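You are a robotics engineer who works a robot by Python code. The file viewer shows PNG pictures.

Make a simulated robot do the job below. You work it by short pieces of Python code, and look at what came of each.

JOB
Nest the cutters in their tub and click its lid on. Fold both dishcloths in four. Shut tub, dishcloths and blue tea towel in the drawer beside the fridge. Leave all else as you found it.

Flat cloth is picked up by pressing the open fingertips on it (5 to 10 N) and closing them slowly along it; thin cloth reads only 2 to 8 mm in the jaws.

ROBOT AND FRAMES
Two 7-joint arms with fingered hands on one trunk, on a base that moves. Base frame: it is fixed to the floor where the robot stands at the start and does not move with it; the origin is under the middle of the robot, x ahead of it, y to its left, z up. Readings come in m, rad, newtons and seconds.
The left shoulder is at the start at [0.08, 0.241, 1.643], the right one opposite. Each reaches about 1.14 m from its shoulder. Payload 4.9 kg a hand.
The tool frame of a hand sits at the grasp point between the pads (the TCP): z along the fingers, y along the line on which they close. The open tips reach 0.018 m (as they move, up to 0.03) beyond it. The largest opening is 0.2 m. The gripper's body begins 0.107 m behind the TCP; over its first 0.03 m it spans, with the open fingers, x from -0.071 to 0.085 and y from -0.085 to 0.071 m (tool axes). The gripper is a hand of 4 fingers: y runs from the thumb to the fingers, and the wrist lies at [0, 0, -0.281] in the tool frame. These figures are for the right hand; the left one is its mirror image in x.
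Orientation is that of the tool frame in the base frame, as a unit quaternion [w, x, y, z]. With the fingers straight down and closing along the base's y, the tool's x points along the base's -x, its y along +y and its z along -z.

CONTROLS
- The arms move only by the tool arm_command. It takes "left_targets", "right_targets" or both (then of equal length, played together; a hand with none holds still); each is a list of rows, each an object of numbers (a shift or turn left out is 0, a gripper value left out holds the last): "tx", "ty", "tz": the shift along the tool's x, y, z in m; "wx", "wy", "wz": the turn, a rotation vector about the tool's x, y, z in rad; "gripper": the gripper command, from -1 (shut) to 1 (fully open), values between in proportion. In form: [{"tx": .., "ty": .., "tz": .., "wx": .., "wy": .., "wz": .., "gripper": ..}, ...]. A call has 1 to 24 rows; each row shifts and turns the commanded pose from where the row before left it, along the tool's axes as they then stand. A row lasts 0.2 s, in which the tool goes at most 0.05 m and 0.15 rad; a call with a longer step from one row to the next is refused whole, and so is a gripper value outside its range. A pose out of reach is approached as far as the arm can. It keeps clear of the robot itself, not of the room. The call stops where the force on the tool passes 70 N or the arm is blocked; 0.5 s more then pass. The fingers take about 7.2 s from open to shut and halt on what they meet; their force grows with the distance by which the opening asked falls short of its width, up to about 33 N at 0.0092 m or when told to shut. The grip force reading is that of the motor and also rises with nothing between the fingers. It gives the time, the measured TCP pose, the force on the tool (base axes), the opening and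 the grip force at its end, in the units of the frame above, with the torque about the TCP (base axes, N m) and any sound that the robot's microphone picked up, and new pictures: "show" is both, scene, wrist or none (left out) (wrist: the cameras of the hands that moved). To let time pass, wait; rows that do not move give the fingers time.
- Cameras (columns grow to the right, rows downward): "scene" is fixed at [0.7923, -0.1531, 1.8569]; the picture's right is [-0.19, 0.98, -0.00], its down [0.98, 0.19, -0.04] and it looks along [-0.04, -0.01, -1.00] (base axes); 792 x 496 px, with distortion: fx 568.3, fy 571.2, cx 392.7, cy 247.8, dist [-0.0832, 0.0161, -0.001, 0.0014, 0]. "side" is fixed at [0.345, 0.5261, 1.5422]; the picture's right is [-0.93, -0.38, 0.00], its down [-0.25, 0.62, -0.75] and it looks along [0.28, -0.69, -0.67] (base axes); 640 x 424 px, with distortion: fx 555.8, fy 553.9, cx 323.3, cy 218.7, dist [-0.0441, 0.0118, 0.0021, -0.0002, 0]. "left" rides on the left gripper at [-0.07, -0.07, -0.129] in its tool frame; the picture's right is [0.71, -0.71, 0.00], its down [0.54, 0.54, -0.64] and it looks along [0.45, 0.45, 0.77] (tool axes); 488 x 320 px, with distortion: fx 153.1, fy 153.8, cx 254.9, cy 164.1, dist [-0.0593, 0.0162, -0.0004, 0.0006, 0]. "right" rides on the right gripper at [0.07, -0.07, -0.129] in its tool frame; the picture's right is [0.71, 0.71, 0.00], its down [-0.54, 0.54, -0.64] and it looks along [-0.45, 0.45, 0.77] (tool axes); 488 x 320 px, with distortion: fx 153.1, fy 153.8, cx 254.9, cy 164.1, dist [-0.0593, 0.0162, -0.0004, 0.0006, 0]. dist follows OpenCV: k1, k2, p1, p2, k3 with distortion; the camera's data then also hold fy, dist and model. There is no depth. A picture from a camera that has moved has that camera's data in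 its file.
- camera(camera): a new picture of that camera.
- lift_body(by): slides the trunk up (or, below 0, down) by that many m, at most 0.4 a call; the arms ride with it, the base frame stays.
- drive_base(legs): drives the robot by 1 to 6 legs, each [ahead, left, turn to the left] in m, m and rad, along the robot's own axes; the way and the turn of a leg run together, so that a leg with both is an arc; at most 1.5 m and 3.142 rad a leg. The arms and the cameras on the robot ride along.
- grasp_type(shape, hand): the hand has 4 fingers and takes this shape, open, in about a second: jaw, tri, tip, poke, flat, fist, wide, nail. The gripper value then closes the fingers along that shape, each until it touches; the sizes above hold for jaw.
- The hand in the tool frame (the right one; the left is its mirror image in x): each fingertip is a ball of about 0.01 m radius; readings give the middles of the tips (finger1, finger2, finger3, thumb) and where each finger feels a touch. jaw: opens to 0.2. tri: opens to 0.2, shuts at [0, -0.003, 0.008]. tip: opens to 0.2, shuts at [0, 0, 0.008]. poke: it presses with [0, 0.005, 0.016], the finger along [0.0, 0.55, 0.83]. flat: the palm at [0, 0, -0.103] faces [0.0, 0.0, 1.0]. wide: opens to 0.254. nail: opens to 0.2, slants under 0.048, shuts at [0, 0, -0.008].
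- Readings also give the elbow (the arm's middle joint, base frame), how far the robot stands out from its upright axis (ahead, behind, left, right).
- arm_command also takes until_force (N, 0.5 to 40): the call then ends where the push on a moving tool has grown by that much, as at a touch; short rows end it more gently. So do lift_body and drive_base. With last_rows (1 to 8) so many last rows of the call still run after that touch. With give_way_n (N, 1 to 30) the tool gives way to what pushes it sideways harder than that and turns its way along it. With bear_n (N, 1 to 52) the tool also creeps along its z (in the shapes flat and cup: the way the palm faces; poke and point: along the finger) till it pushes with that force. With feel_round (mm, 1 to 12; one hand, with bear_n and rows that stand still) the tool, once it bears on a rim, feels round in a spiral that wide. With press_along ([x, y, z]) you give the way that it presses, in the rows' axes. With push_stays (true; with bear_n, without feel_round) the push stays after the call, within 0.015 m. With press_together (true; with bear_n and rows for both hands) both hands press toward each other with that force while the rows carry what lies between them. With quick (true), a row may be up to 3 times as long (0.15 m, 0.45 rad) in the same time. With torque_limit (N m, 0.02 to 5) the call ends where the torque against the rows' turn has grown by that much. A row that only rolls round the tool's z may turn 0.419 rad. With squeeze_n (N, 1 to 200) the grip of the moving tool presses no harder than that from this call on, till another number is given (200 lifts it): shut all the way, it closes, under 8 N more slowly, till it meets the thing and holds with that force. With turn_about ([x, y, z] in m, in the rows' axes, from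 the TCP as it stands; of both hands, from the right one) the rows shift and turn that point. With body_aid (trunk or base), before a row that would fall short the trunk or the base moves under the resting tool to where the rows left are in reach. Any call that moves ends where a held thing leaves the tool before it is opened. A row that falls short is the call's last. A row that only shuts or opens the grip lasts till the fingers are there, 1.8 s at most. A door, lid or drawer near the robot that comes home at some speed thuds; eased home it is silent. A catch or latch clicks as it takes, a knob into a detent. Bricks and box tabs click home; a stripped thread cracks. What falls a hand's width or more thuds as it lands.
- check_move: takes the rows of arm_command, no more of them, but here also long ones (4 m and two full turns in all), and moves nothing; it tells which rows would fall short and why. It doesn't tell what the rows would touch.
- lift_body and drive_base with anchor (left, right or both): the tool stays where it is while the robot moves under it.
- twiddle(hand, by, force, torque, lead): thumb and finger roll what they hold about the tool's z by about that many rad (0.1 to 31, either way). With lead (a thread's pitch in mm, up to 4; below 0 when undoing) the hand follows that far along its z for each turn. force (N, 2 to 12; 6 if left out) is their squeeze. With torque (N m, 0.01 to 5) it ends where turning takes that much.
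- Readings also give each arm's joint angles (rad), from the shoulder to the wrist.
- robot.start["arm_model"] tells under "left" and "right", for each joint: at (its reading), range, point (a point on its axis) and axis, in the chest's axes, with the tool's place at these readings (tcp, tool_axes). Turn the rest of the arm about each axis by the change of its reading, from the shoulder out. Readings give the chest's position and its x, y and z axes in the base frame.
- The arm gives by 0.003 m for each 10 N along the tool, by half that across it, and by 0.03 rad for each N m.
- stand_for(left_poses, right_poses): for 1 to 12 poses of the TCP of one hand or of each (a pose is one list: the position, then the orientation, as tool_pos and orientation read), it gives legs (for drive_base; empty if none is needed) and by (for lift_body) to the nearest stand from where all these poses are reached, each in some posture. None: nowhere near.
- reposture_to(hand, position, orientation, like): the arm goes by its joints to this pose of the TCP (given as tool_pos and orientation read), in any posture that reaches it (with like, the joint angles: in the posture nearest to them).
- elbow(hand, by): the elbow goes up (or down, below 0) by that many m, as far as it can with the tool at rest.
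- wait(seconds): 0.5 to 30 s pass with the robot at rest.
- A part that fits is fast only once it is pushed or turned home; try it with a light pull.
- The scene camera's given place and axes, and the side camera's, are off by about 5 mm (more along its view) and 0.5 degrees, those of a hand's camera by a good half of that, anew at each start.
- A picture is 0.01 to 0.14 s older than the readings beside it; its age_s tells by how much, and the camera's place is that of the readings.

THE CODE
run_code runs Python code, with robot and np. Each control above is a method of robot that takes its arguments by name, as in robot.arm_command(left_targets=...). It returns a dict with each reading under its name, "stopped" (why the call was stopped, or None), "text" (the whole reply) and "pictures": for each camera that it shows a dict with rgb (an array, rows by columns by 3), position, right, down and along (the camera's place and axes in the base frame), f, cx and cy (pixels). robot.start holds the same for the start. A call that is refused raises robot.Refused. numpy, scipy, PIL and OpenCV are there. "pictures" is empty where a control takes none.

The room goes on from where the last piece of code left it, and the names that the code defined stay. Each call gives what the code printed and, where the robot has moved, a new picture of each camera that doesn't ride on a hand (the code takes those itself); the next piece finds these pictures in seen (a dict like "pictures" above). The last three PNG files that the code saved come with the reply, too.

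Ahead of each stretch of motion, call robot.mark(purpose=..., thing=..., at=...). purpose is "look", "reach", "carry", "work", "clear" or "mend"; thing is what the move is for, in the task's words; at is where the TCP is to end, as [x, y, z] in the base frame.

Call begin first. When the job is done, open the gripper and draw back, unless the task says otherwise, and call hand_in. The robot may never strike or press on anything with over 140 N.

Request:
begin()

```text
The code runs in /workdir/runs/start0.
time_s: 0.0
left_tool_pos: [0.6616, 0.1568, 1.09]
left_orientation: [-0.001, 0.0, 1.0, 0.0]
left_contact_force: [0.0, 0.0, 0.0]
left_ft_torque: [0.0, 0.0, 0.0]
left_grip_width: 0.1999
left_gripper_force: 0.0
left_shape: jaw
left_fingertips: [[-0.1099, 0.0004, 0.0079], [-0.0004, 0.1096, 0.0083], [0.109, -0.0004, 0.0085], [-0.0009, -0.1099, 0.008]]
left_joint angles: [-1.031, 0.82, 1.456, 1.658, -0.822, -1.714, 1.047]
left_elbow: [0.285, -0.021, 1.341]
right_tool_pos: [0.4853, -0.3311, 1.0091]
right_orientation: [-0.001, 0.001, 1.0, 0.0]
right_contact_force: [0.0, 0.0, 0.0]
right_ft_torque: [0.0, 0.0, 0.0]
right_grip_width: 0.1999
right_gripper_force: 0.1
right_shape: jaw
right_fingertips: [[0.1098, 0.0004, 0.0082], [0.0003, 0.1088, 0.0084], [-0.1087, -0.0002, 0.0078], [0.0003, -0.1097, 0.0091]]
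right_joint angles: [-1.508, -0.635, 1.201, 1.984, 0.59, -1.698, -1.098]
right_elbow: [0.103, -0.496, 1.274]
trunk travel left (down, up): [-0.661, 0.179]
robot x, y, heading: [0.0049, -0.0008, -0.002]
stands out: [0.78, 0.3, 0.35, 0.59]
chest position: [0.0056, -0.0032, 1.6427]
chest axes: [[1.0, 0.0, -0.0034], [0.0, 1.0, 0.0019], [0.0034, -0.0019, 1.0]]
at 0 s; pictures: scene, side
```

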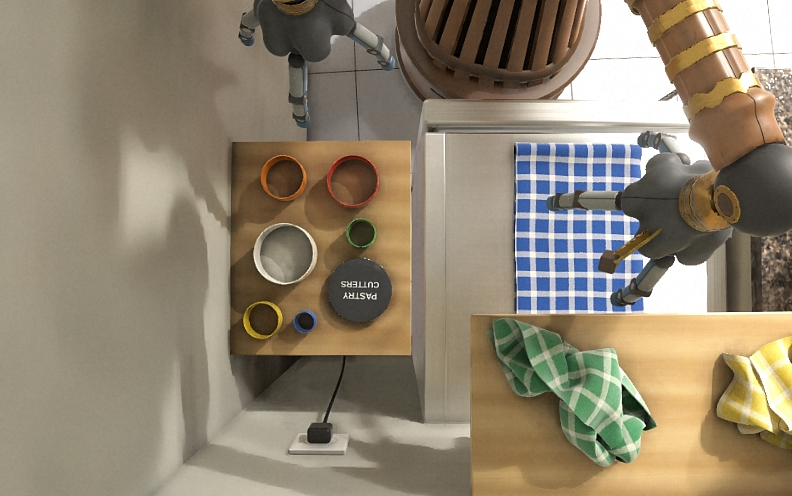

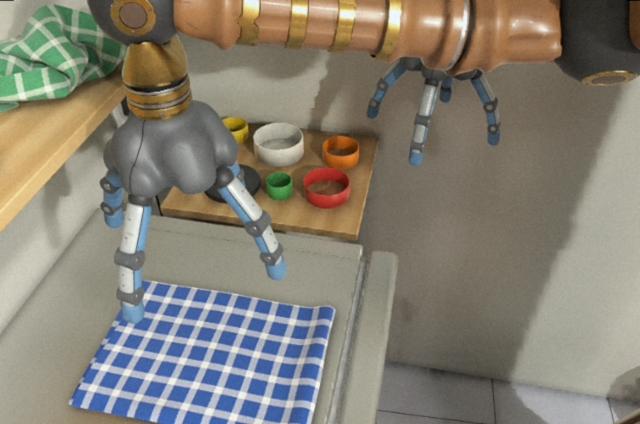

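```python
import cv2, json, os
from PIL import Image
print(robot.start.keys())
print({k:(v if k!='pictures' else list(v.keys())) for k,v in robot.start.items() if k not in ('text',)})
P=robot.start['pictures']
for k,v in P.items():
    print(k,{kk:vv for kk,vv in v.items() if kk!='rgb'})
def save(p,name,scale=2,crop=None):
    im=p['rgb'] if isinstance(p,dict) else p
    if crop: im=im[crop[1]:crop[3],crop[0]:crop[2]]
    im=cv2.resize(np.ascontiguousarray(im),None,fx=scale,fy=scale,interpolation=cv2.INTER_CUBIC)
    Image.fromarray(im).save(name)
L=robot.camera(camera='left'); R=robot.camera(camera='right')
print(L.keys(), L['text'])
save(L['pictures']['left'],'l.png',2.5); save(R['pictures']['right'],'r.png',2.5)
save(P['scene'],'s.png',2)
print(os.getcwd(), os.listdir('.'))
```

```text
dict_keys(['stopped', 'text', 'time_s', 'left_tool_pos', 'left_orientation', 'left_contact_force', 'left_ft_torque', 'left_grip_width', 'left_gripper_force', 'left_shape', 'left_fingertips', 'left_joint angles', 'left_elbow', 'right_tool_pos', 'right_orientation', 'right_contact_force', 'right_ft_torque', 'right_grip_width', 'right_gripper_force', 'right_shape', 'right_fingertips', 'right_joint angles', 'right_elbow', 'trunk travel left (down, up)', 'robot x, y, heading', 'stands out', 'chest position', 'chest axes', 'pictures', 'arm_model'])
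{'stopped': None, 'time_s': 0.0, 'left_tool_pos': [0.6616, 0.1568, 1.09], 'left_orientation': [-0.001, 0.0, 1.0, 0.0], 'left_contact_force': [0.0, 0.0, 0.0], 'left_ft_torque': [0.0, 0.0, 0.0], 'left_grip_width': 0.1999, 'left_gripper_force': 0.0, 'left_shape': 'jaw', 'left_fingertips': [[-0.1099, 0.0004, 0.0079], [-0.0004, 0.1096, 0.0083], [0.109, -0.0004, 0.0085], [-0.0009, -0.1099, 0.008]], 'left_joint angles': [-1.031, 0.82, 1.456, 1.658, -0.822, -1.714, 1.047], 'left_elbow': [0.285, -0.021, 1.341], 'right_tool_pos': [0.4853, -0.3311, 1.0091], 'right_orientation': [-0.001, 0.001, 1.0, 0.0], 'right_contact_force': [0.0, 0.0, 0.0], 'right_ft_torque': [0.0, 0.0, 0.0], 'right_grip_width': 0.1999, 'right_gripper_force': 0.1, 'right_shape': 'jaw', 'right_fingertips': [[0.1098, 0.0004, 0.0082], [0.0003, 0.1088, 0.0084], [-0.1087, -0.0002, 0.0078], [0.0003, -0.1097, 0.0091]], 'right_joint angles': [-1.508, -0.635, 1.201, 1.984, 0.59, -1.698, -1.098], 'right_elbow': [0.103, -0.496, 1.274], 'trunk travel left (down, up)': [-0.661, 0.179], 'robot x, y, heading': [0.0049, -0.0008, -0.002], 'stands out': [0.78, 0.3, 0.35, 0.59], 'chest position': [0.0056, -0.0032, 1.6427], 'chest axes': [[1.0, 0.0, -0.0034], [0.0, 1.0, 0.0019], [0.0034, -0.0019, 1.0]], 'pictures': ['scene', 'right', 'left', 'side'], 'arm_model': {'left': {'at': [-1.03114, 0.82013, 1.45526, 1.65841, -0.8217, -1.71356, 1.0465], 'range': [[-1.8675, 1.8675], [-1.15192, 2.16421], [-2.56563, 2.56563], [0.03491, 2.56563], [-2.86234, 2.86234], [-2.00713, 2.00713], [-3.00197, 3.00197]], 'point': [[0.0741, 0.2443, 0.1102], [0.0744, 0.2441, -0.0001], [0.1252, 0.1597, -0.0912], [0.2804, -0.0187, -0.3004], [0.4123, 0.0225, -0.3089], [0.6525, 0.1619, -0.268], [0.6529, 0.1617, -0.338]], 'axis': [[-0.0034, 0.0019, 1.0], [-0.8579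, -0.5138, -0.0019], [-0.378, 0.6287, 0.6796], [0.2467, -0.6391, 0.7284], [-0.8558, -0.4964, -0.1457], [0.501, -0.8654, 0.0058], [-0.0059, 0.0033, 1.0]], 'slides': [False, False, False, False, False, False, False], 'tcp': [0.6542, 0.161, -0.5487], 'tool_axes': [[-1.0, -0.0004, -0.0059], [-0.0004, 1.0, -0.0033], [0.0059, -0.0033, -1.0]]}, 'right': {'at': [-1.50779, -0.63582, 1.20009, 1.98444, 0.59027, -1.69751, -1.09729], 'range': [[-1.8675, 1.8675], [-1.15192, 2.16421], [-2.56563, 2.56563], [0.03491, 2.56563], [-2.86234, 2.86234], [-2.00713, 2.00713], [-3.00197, 3.00197]], 'point': [[0.0741, -0.2376, 0.1112], [0.0744, -0.2378, 0.0009], [0.0698, -0.3175, -0.107], [0.0982, -0.4939, -0.3673], [0.2294, -0.453, -0.3843], [0.4773, -0.3264, -0.3482], [0.4776, -0.3266, -0.4182]], 'axis': [[0.0034, -0.0019, -1.0], [0.998, -0.063, 0.0035], [-0.0347, -0.5942, -0.8036], [0.3125, -0.7702, 0.556], [0.8832, 0.4511, 0.1285], [0.4543, -0.8908, 0.0049], [0.0042, -0.0033, -1.0]], 'slides': [False, False, False, False, False, False, False], 'tcp': [0.4785, -0.3273, -0.6289], 'tool_axes': [[-1.0, 0.0019, -0.0042], [0.002, 1.0, -0.0033], [0.0042, -0.0033, -1.0]]}}}
scene {'position': array([ 0.7923, -0.1531,  1.8569]), 'right': array([-1.900e-01,  9.818e-01, -5.000e-04]), 'down': array([ 0.9812,  0.1898, -0.0359]), 'along': array([-0.0351, -0.0073, -0.9994]), 'f': 568.3, 'cx': 392.7, 'cy': 247.8, 'fy': 571.2, 'dist': array([-0.0832,  0.0161, -0.001 ,  0.0014,  0.    ]), 'model': 'radial', 'age_s': 0.051}
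right {'position': array([ 0.4165, -0.4001,  1.1383]), 'right': array([-0.7057,  0.7086,  0.0025]), 'down': array([0.545 , 0.5405, 0.6409]), 'along': array([ 0.4528,  0.4537, -0.7675]), 'f': 153.1, 'cx': 254.9, 'cy': 164.1, 'fy': 153.8, 'dist': array([-0.0593,  0.0162, -0.0004,  0.0006,  0.    ]), 'model': 'radial', 'age_s': 0.016}
left {'position': array([0.7316, 0.0865, 1.2181]), 'right': array([-0.707 , -0.7072,  0.0017]), 'down': array([-0.5403,  0.5416,  0.644 ]), 'along': array([-0.4563,  0.4544, -0.765 ]), 'f': 153.1, 'cx': 254.9, 'cy': 164.1, 'fy': 153.8, 'dist': array([-0.0593,  0.0162, -0.0004,  0.0006,  0.    ]), 'model': 'radial', 'age_s': 0.036}
side {'position': array([0.345 , 0.5261, 1.5422]), 'right': array([-0.9258, -0.3781,  0.    ]), 'down': array([-0.2515,  0.6158, -0.7467]), 'along': array([ 0.2823, -0.6913, -0.6651]), 'f': 555.8, 'cx': 323.3, 'cy': 218.7, 'fy': 553.9, 'dist': array([-0.0441,  0.0118,  0.0021, -0.0002,  0.    ]), 'model': 'radial', 'age_s': 0.077}
dict_keys(['stopped', 'text', 'taken', 'pictures']) taken
/workdir/runs/start0 ['now.json', '.link', 'r.png', '.new', '.mark', 's.png', '.shown', 'l.png', 'printed.txt', 'pics']
at 0 s; pictures: l.png, r.png, s.png
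```

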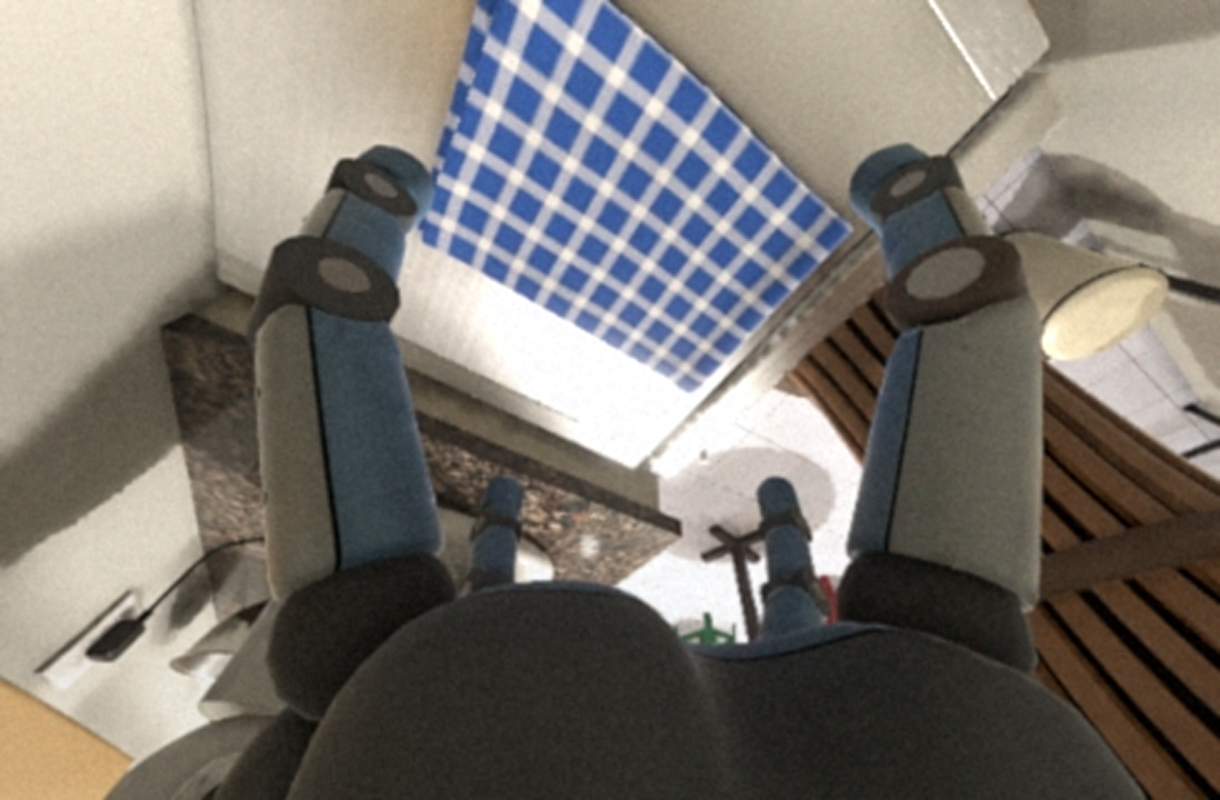

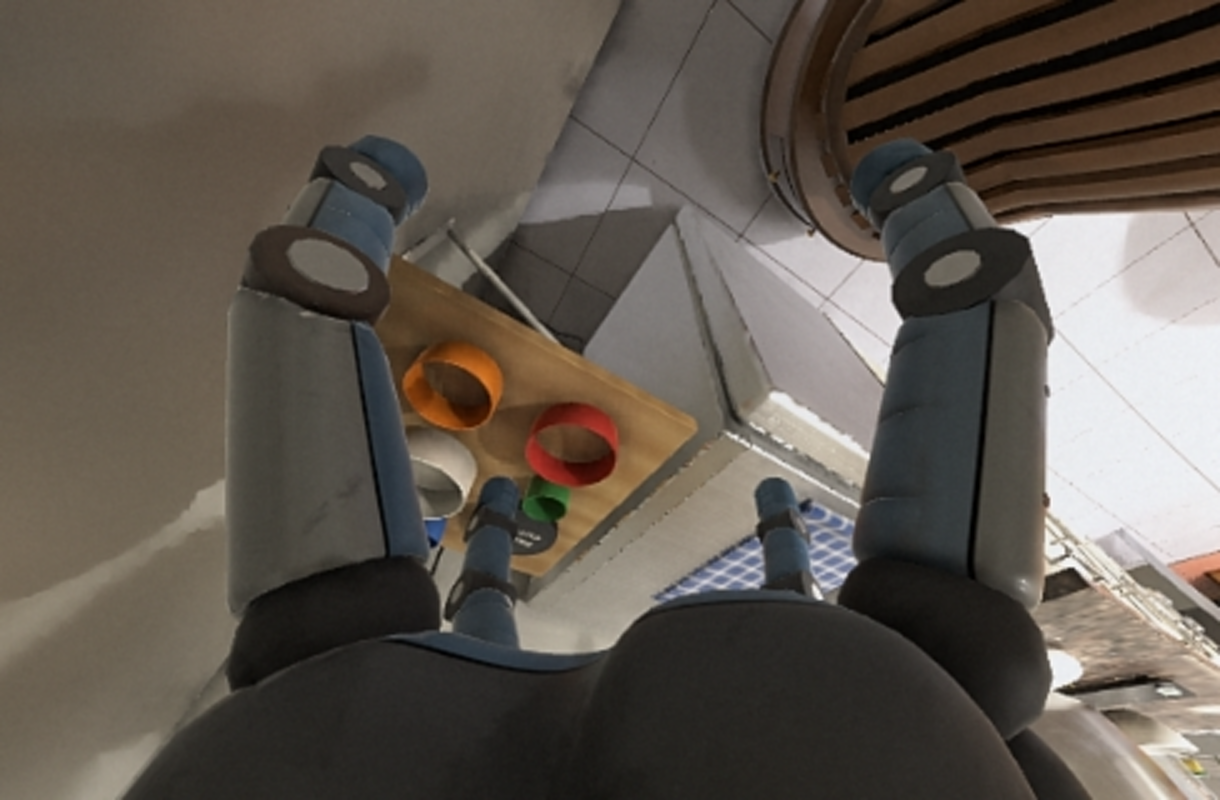

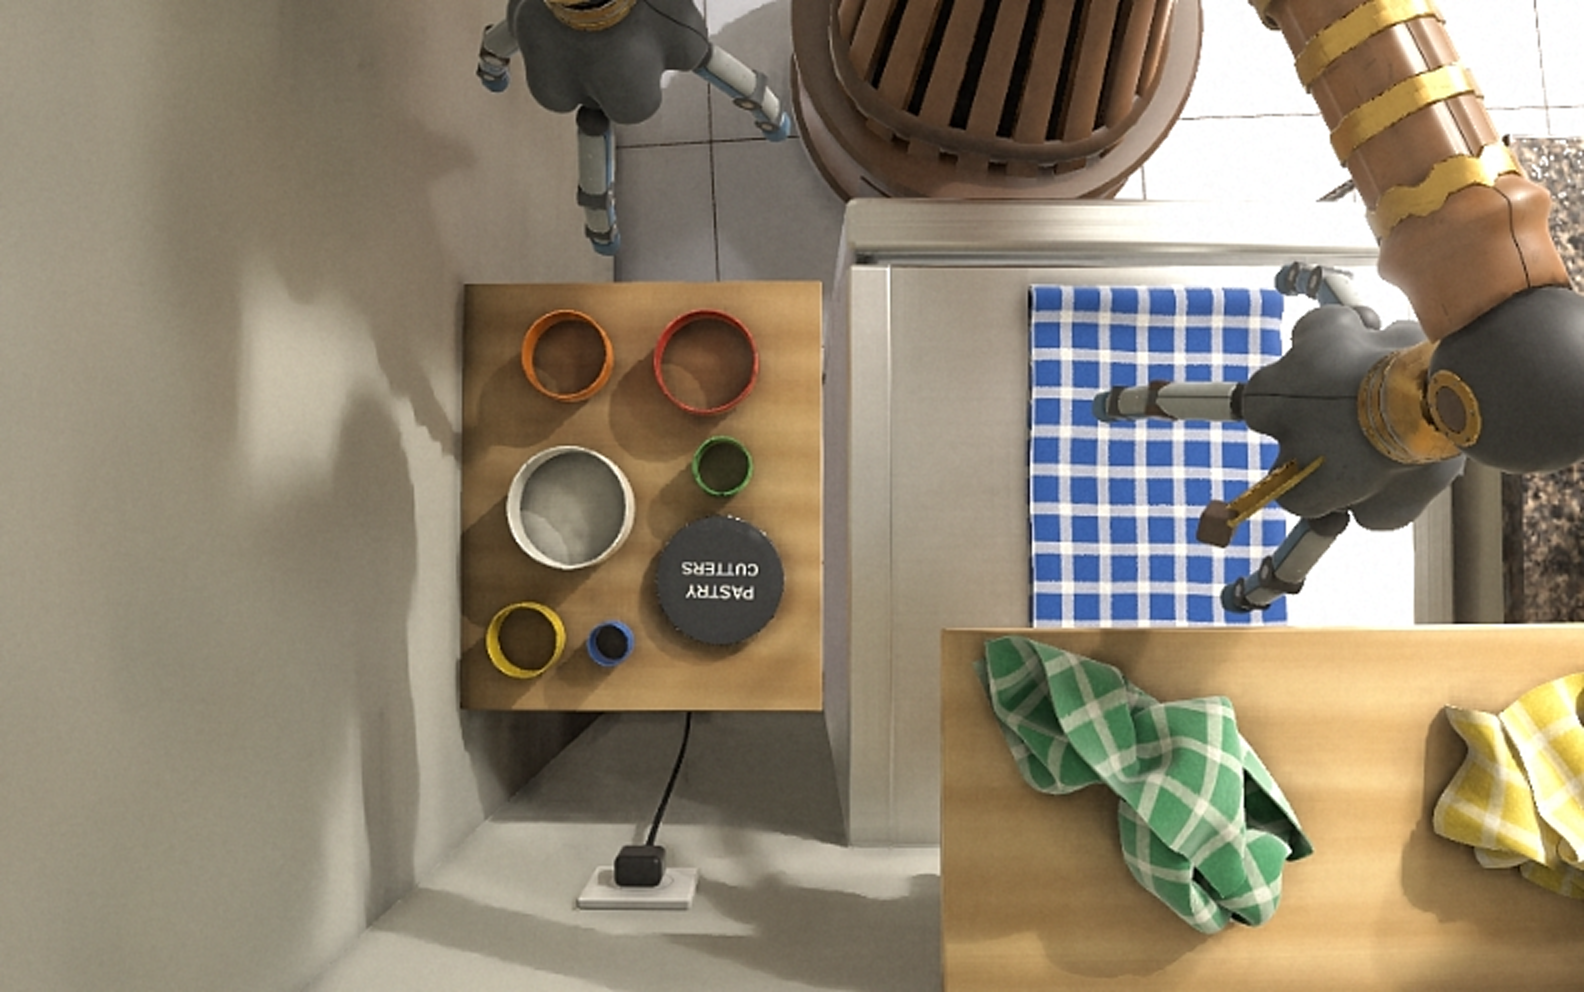

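```python
helper = r'''
import numpy as np, cv2
from PIL import Image, ImageDraw
from scipy.spatial.transform import Rotation as Rot
def camR(p):
    M=np.array([p['right'],p['down'],p['along']],float)
    U,_,Vt=np.linalg.svd(M); return U@Vt
def K(p): return np.array([[p['f'],0,p['cx']],[0,p.get('fy',p['f']),p['cy']],[0,0,1.]])
def ray(p,uv):
    uv=np.array(uv,float).reshape(-1,1,2)
    n=cv2.undistortPointsIter(uv,K(p),np.array(p['dist'],float),None,None,(cv2.TERM_CRITERIA_COUNT|cv2.TERM_CRITERIA_EPS,100,1e-9)).reshape(-1,2)
    d=np.c_[n,np.ones(len(n))]@camR(p)
    d/=np.linalg.norm(d,axis=1)[:,None]
    return d
def onz(p,uv,z):
    d=ray(p,uv); o=np.array(p['position'])
    t=(z-o[2])/d[:,2]; r=o+t[:,None]*d
    return r[0] if np.array(uv).ndim==1 else r
def proj(p,X):
    X=np.array(X,float); one=X.ndim==1; X=X.reshape(-1,3)
    c=(X-np.array(p['position']))@camR(p).T
    uv,_=cv2.projectPoints(c.reshape(-1,1,3),np.zeros(3),np.zeros(3),K(p),np.array(p['dist'],float))
    uv=uv.reshape(-1,2); return uv[0] if one else uv
def tri(obs):
    A=np.zeros((3,3)); b=np.zeros(3)
    for p,uv in obs:
        d=ray(p,uv)[0]; M=np.eye(3)-np.outer(d,d); A+=M; b+=M@np.array(p['position'])
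    X=np.linalg.solve(A,b)
    return X,[np.round(proj(p,X)-np.array(uv),1) for p,uv in obs]
def zoom(p,name,crop=None,scale=4,grid=20,pts=None,gamma=1.0,lines=None):
    im=p['rgb'] if isinstance(p,dict) else p
    h,w=im.shape[:2]
    if crop is None: crop=(0,0,w,h)
    x0,y0,x1,y1=[int(c) for c in crop]; x0=max(x0,0);y0=max(y0,0);x1=min(x1,w);y1=min(y1,h)
    im=np.ascontiguousarray(im[y0:y1,x0:x1])
    if gamma!=1: im=(255*(im/255.)**gamma).astype(np.uint8)
    im=cv2.resize(im,None,fx=scale,fy=scale,interpolation=cv2.INTER_CUBIC)
    I=Image.fromarray(im); D=ImageDraw.Draw(I)
    f=lambda u,v:((u-x0+.5)*scale-.5,(v-y0+.5)*scale-.5)
    if grid:
        for u in range((x0//grid+1)*grid,x1,grid):
            X,_=f(u,0); D.line([(X,0),(X,8)],fill=(255,0,255)); D.text((X+2,8),str(u),fill=(255,0,255))
            for v in range((y0//grid+1)*grid,y1,grid):
                X,Y=f(u,v); D.line([(X-2,Y),(X+2,Y)],fill=(255,0,255)); D.line([(X,Y-2),(X,Y+2)],fill=(255,0,255))
        for v in range((y0//grid+1)*grid,y1,grid):
            _,Y=f(0,v); D.line([(0,Y),(8,Y)],fill=(255,0,255)); D.text((10,Y-5),str(v),fill=(255,0,255))
    if pts is not None:
        for u,v in pts:
            X,Y=f(u,v); D.ellipse([X-2,Y-2,X+2,Y+2],outline=(0,255,255))
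    if lines is not None:
        for l in lines:
            D.line([f(u,v) for u,v in l],fill=(0,255,255))
    I.save(name)
def q2R(q): return Rot.from_quat([q[1],q[2],q[3],q[0]]).as_matrix()
def R2q(R):
    q=Rot.from_matrix(R).as_quat(); return [float(q[3]),float(q[0]),float(q[1]),float(q[2])]
'''
open('helper.py','w').write(helper); exec(helper)
np.set_printoptions(precision=4,suppress=True,linewidth=160)
S0=P['scene']; D0=P['side']; L0=P['left']; R0=P['right']
zoom(S0,'a.png',(215,125,445,370),5)
zoom(D0,'b.png',(140,100,420,280),5)
zoom(R0,'c.png',(140,70,360,260),6,gamma=0.7)
```

```text
at 0 s; pictures: a.png, b.png, c.png
```

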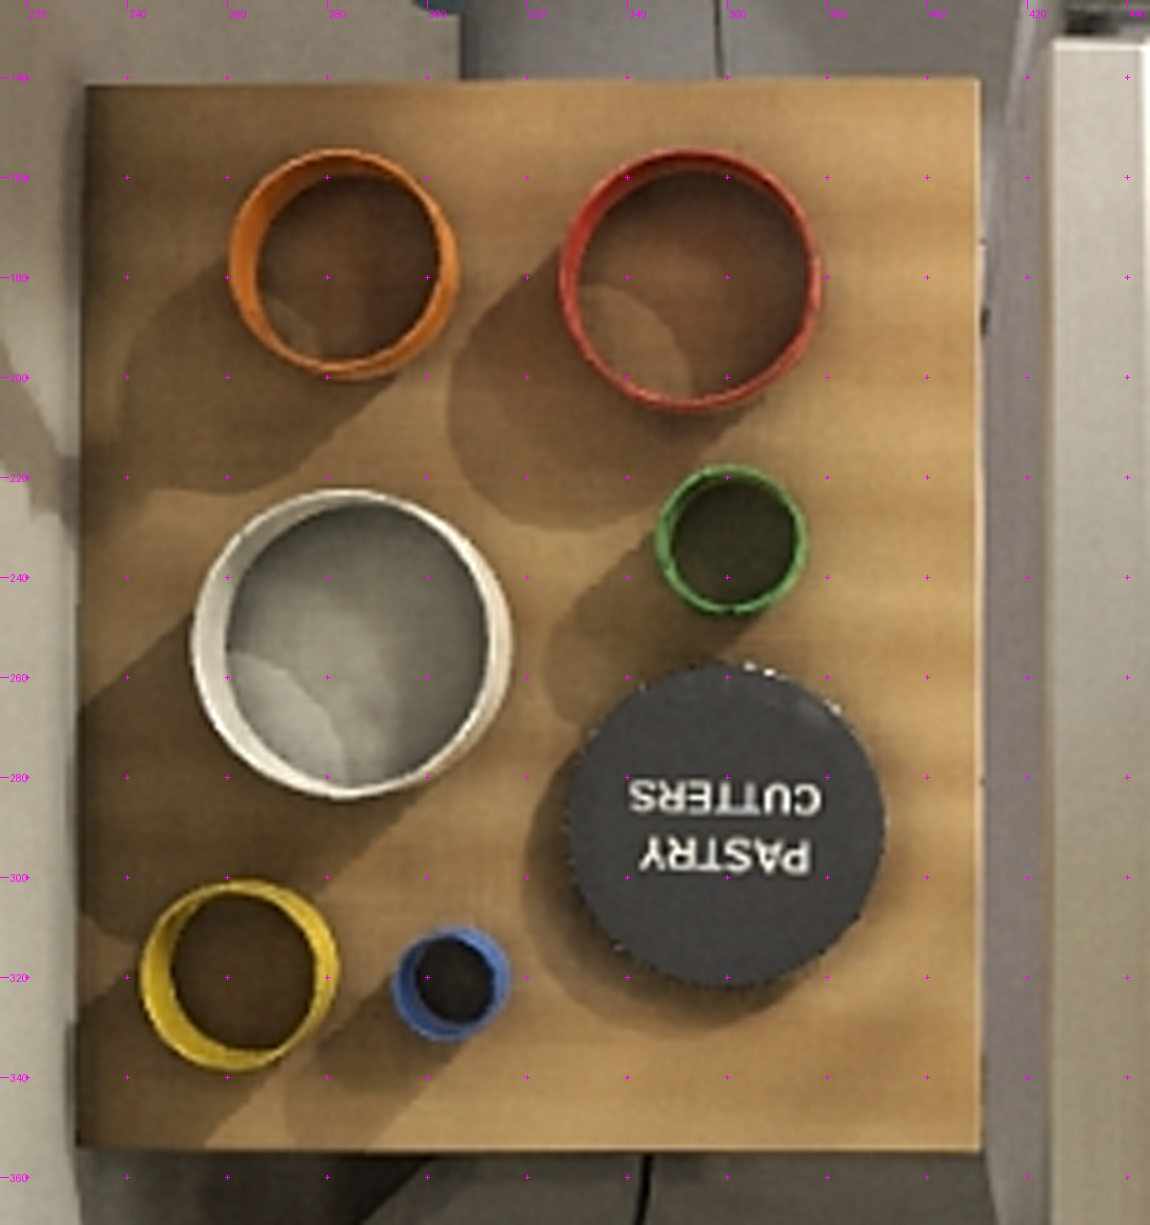

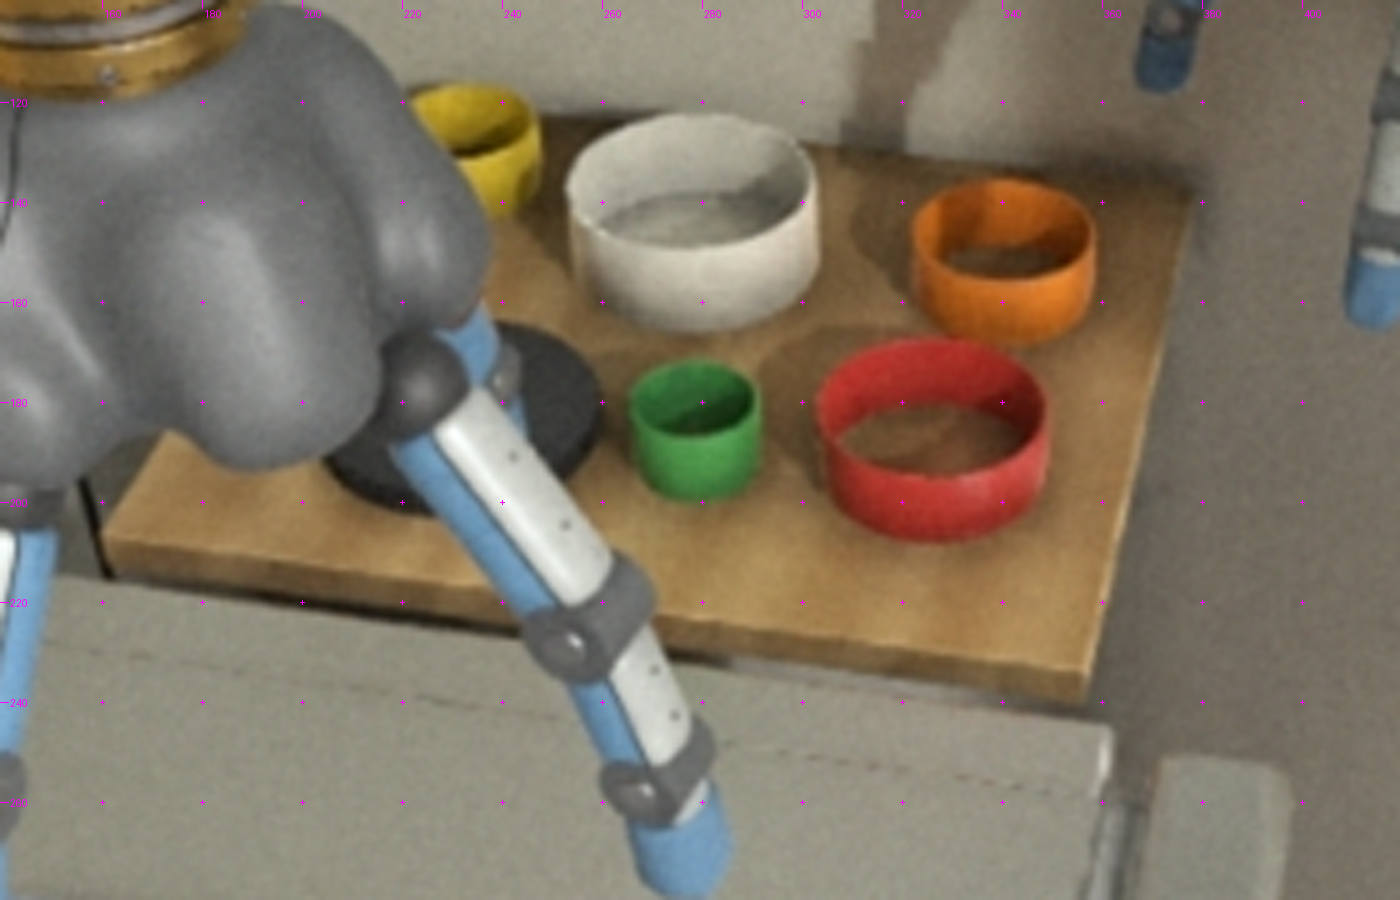

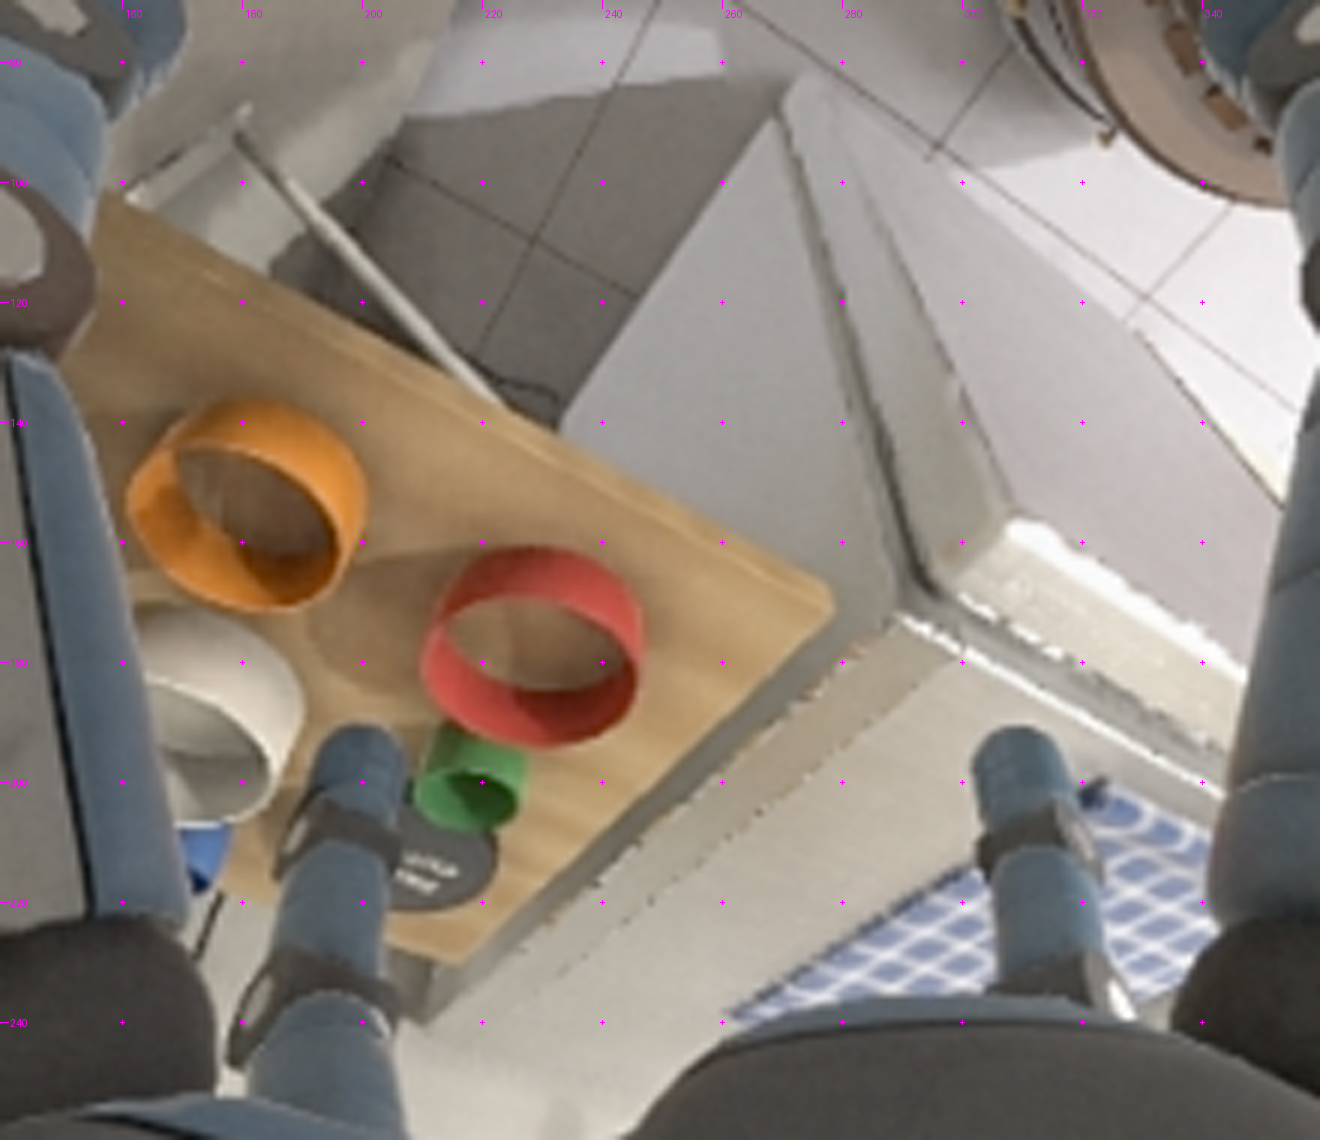

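```python
def T(name,obs):
    X,e=tri(obs); print(name,X,e); return X
b1=T('board near-left',[(S0,(410.5,140.3)),(D0,(357.3,233.5)),(R0,(278.5,171))])
b2=T('board far-left',[(S0,(411,354.5)),(D0,(160.3,207.3)),(R0,(216,230))])
b3=T('board near-right',[(S0,(231.8,141.8)),(D0,(378,137))])
T('fridge top near right',[(S0,(425.5,132.5)),(D0,(361.5,245)),(R0,(289,172))])
zoom(S0,'a.png',(410,80,792,440),3,gamma=1.3)
zoom(D0,'b.png',(0,0,640,424),2.2,grid=40)
zoom(L0,'c.png',(40,0,400,300),4,gamma=1.0)
```

```text
board near-left [ 0.5625 -0.1698  0.8537] [array([-2.2, -1.1]), array([0.3, 2.3]), array([-0.2,  1.6])]
board far-left [ 0.9353 -0.0978  0.8518] [array([-2.6, -0.2]), array([0.3, 2.6]), array([0. , 1.3])]
board near-right [ 0.626  -0.4785  0.8615] [array([-0.2, -0.7]), array([-0.6,  0.2])]
fridge top near right [ 0.5453 -0.1463  0.8528] [array([-2.5, -0.1]), array([0.8, 2.2]), array([0.2, 1.6])]
at 0 s; pictures: a.png, b.png, c.png
```

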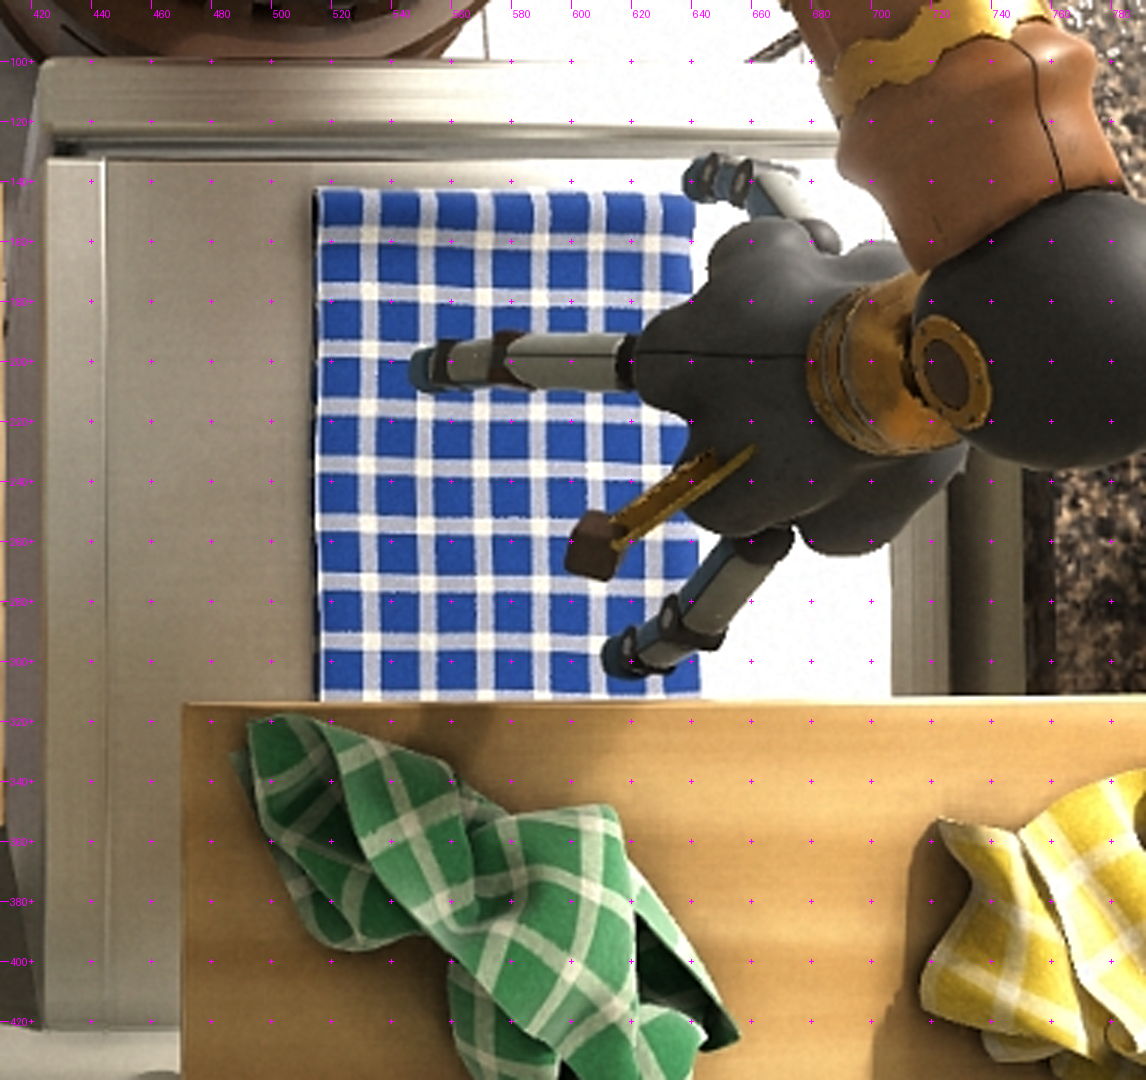

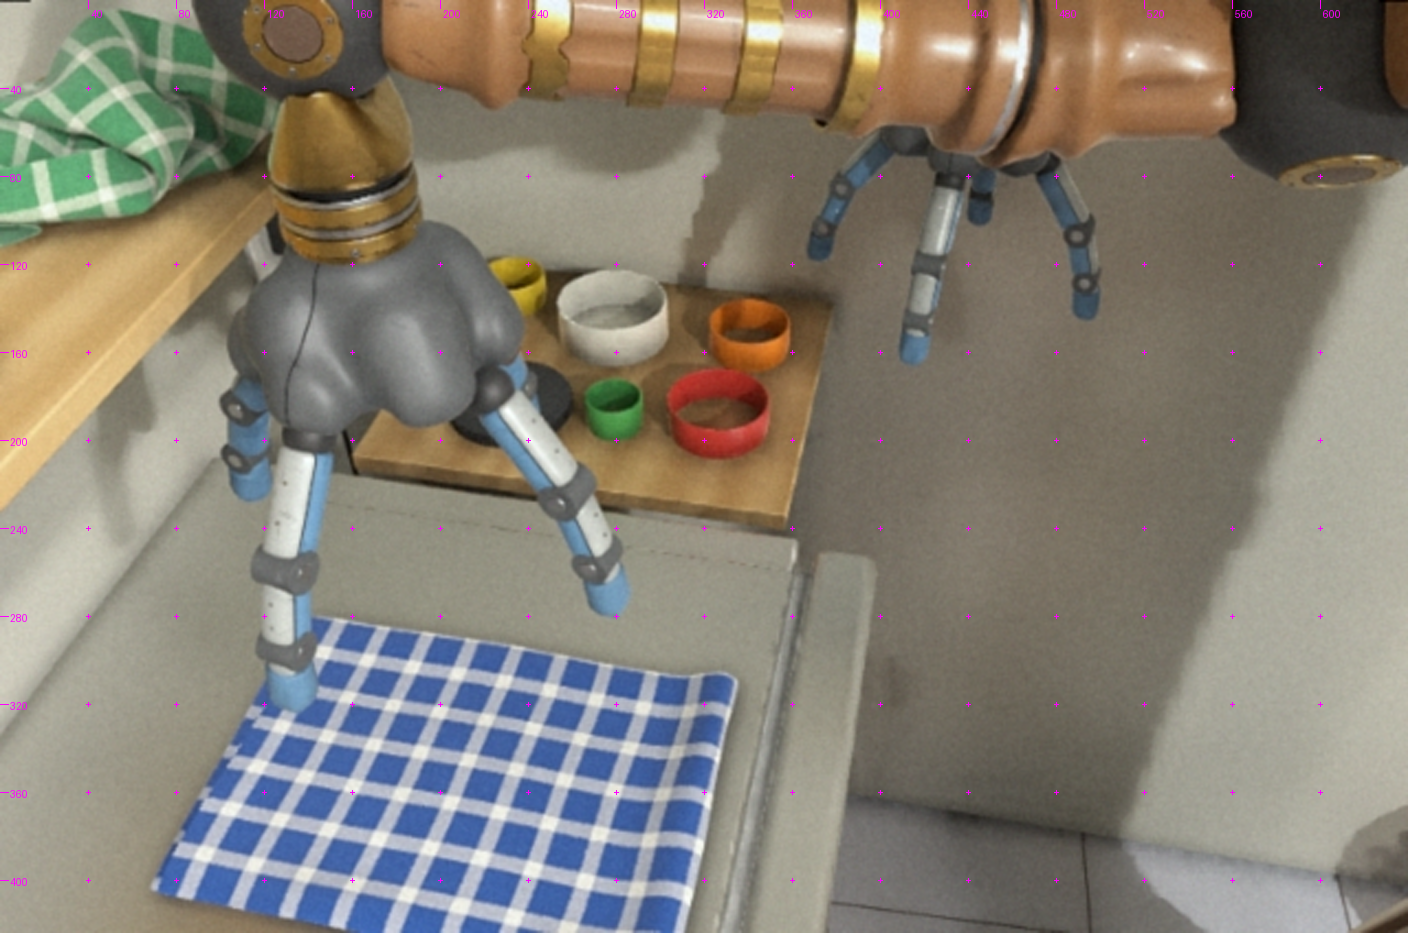

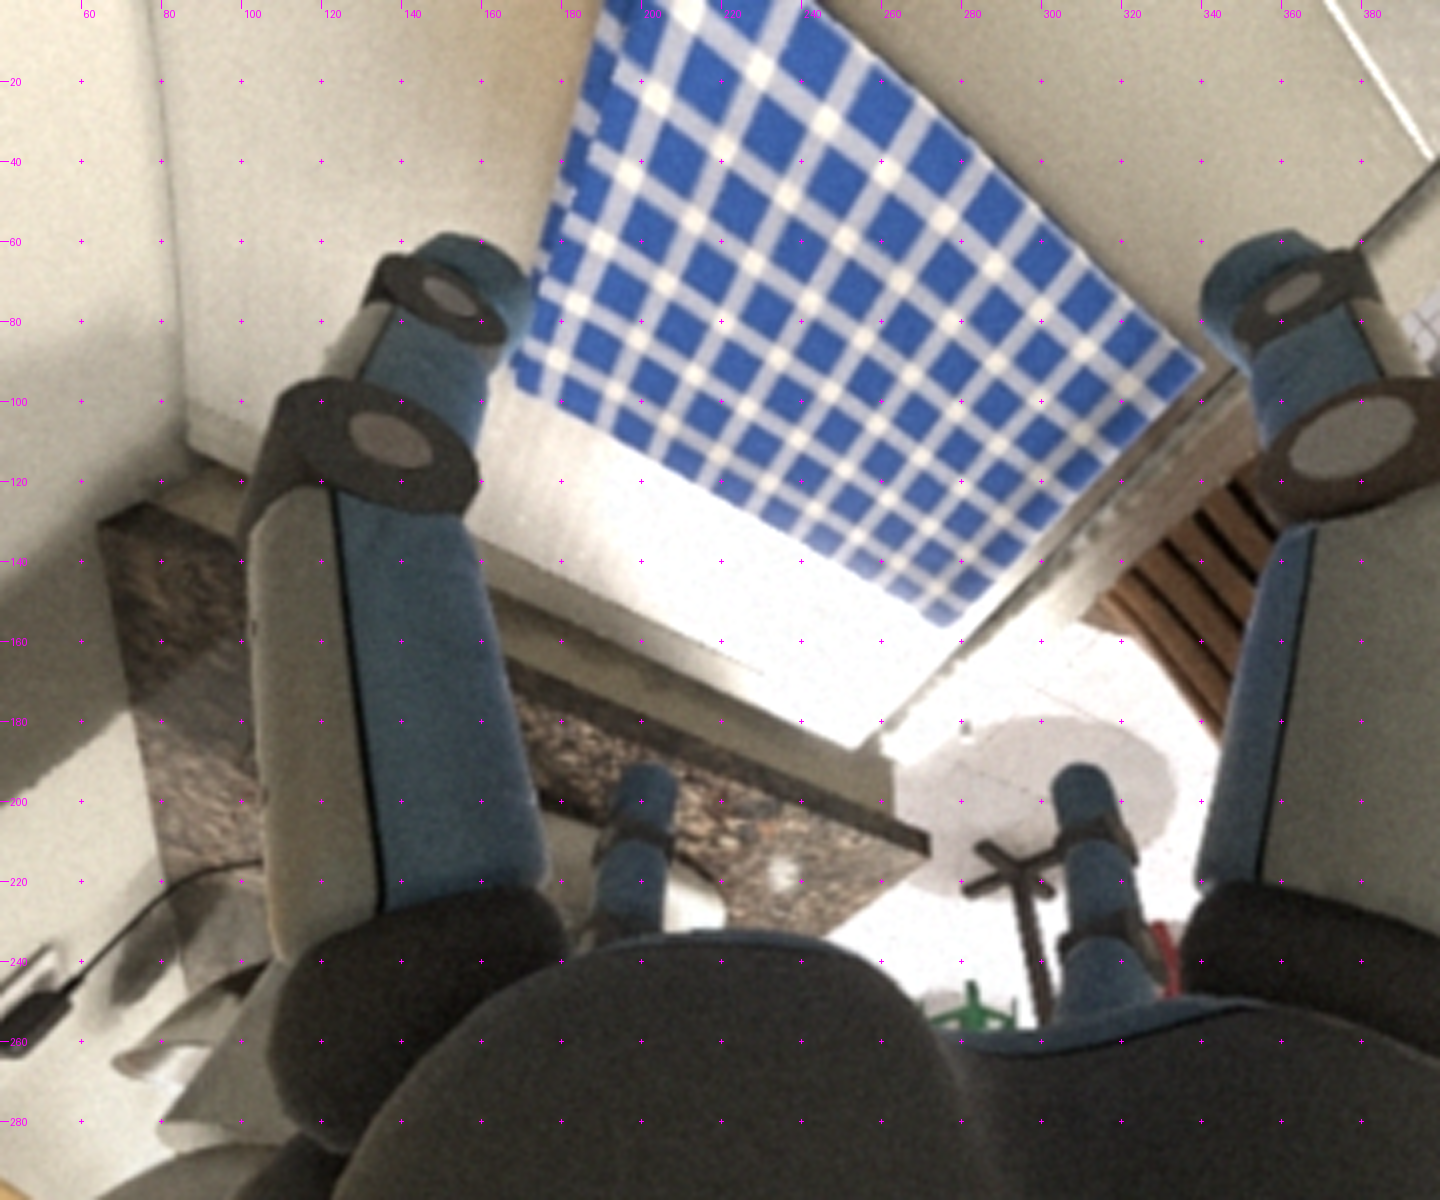

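```python
A=0.191
RM=np.array([[np.cos(A),-np.sin(A),0],[np.sin(A),np.cos(A),0],[0,0,1]])
def toR(X): return np.array(X,float)@RM
def toB(X): return np.array(X,float)@RM.T
for n,uv in dict(b1=(410.5,140.3),b2=(411,354.5),b3=(231.8,141.8),b4=(230.3,353.8),f1=(425.5,132.5),f2=(425,422.5),door=(424,100),t1=(515,142),t2=(641,144),t3=(516,313),fl=(725,300),fl2=(707,300)).items():
    print(n,toR(onz(S0,uv,0.853)))
for n,uv in dict(t1=(340.5,91),t2=(276,157),t3=(167,95),f1=(87,112),f2=(254,187),door=(264,192)).items():
    print('L',n,toR(onz(L0,uv,0.853)))
for n,uv in dict(t1=(335,309),t3=(69,403),t4=(142,280)).items():
    print('D',n,toR(onz(D0,uv,0.853)))
zoom(R0,'a.png',(370,170,488,320),8,gamma=1.0)
zoom(S0,'b.png',(620,0,792,200),6,gamma=1.0)
zoom(L0,'c.png',(300,0,488,260),5,gamma=1.0)
```

```text
b1 [ 0.5219 -0.2696  0.853 ]
b2 [ 0.8999 -0.269   0.853 ]
b3 [ 0.5232 -0.5907  0.853 ]
b4 [ 0.9003 -0.5897  0.853 ]
f1 [ 0.5078 -0.2427  0.853 ]
f2 [ 1.0195 -0.2444  0.853 ]
door [ 0.449  -0.2452  0.853 ]
t1 [ 0.5244 -0.0825  0.853 ]
t2 [0.526  0.1477 0.853 ]
t3 [ 0.8276 -0.0833  0.853 ]
fl [0.8072 0.2997 0.853 ]
fl2 [0.8069 0.2656 0.853 ]
L t1 [ 0.5219 -0.0874  0.853 ]
L t2 [0.525  0.1419 0.853 ]
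L t3 [0.8465 0.142  0.853 ]
L f1 [1.0099 0.296  0.853 ]
L f2 [0.5051 0.2902 0.853 ]
L door [0.4592 0.2925 0.853 ]
D t1 [ 0.5298 -0.1008  0.853 ]
D t3 [0.8571 0.133  0.853 ]
D t4 [ 0.8559 -0.0981  0.853 ]
at 0 s; pictures: a.png, b.png, c.png
```

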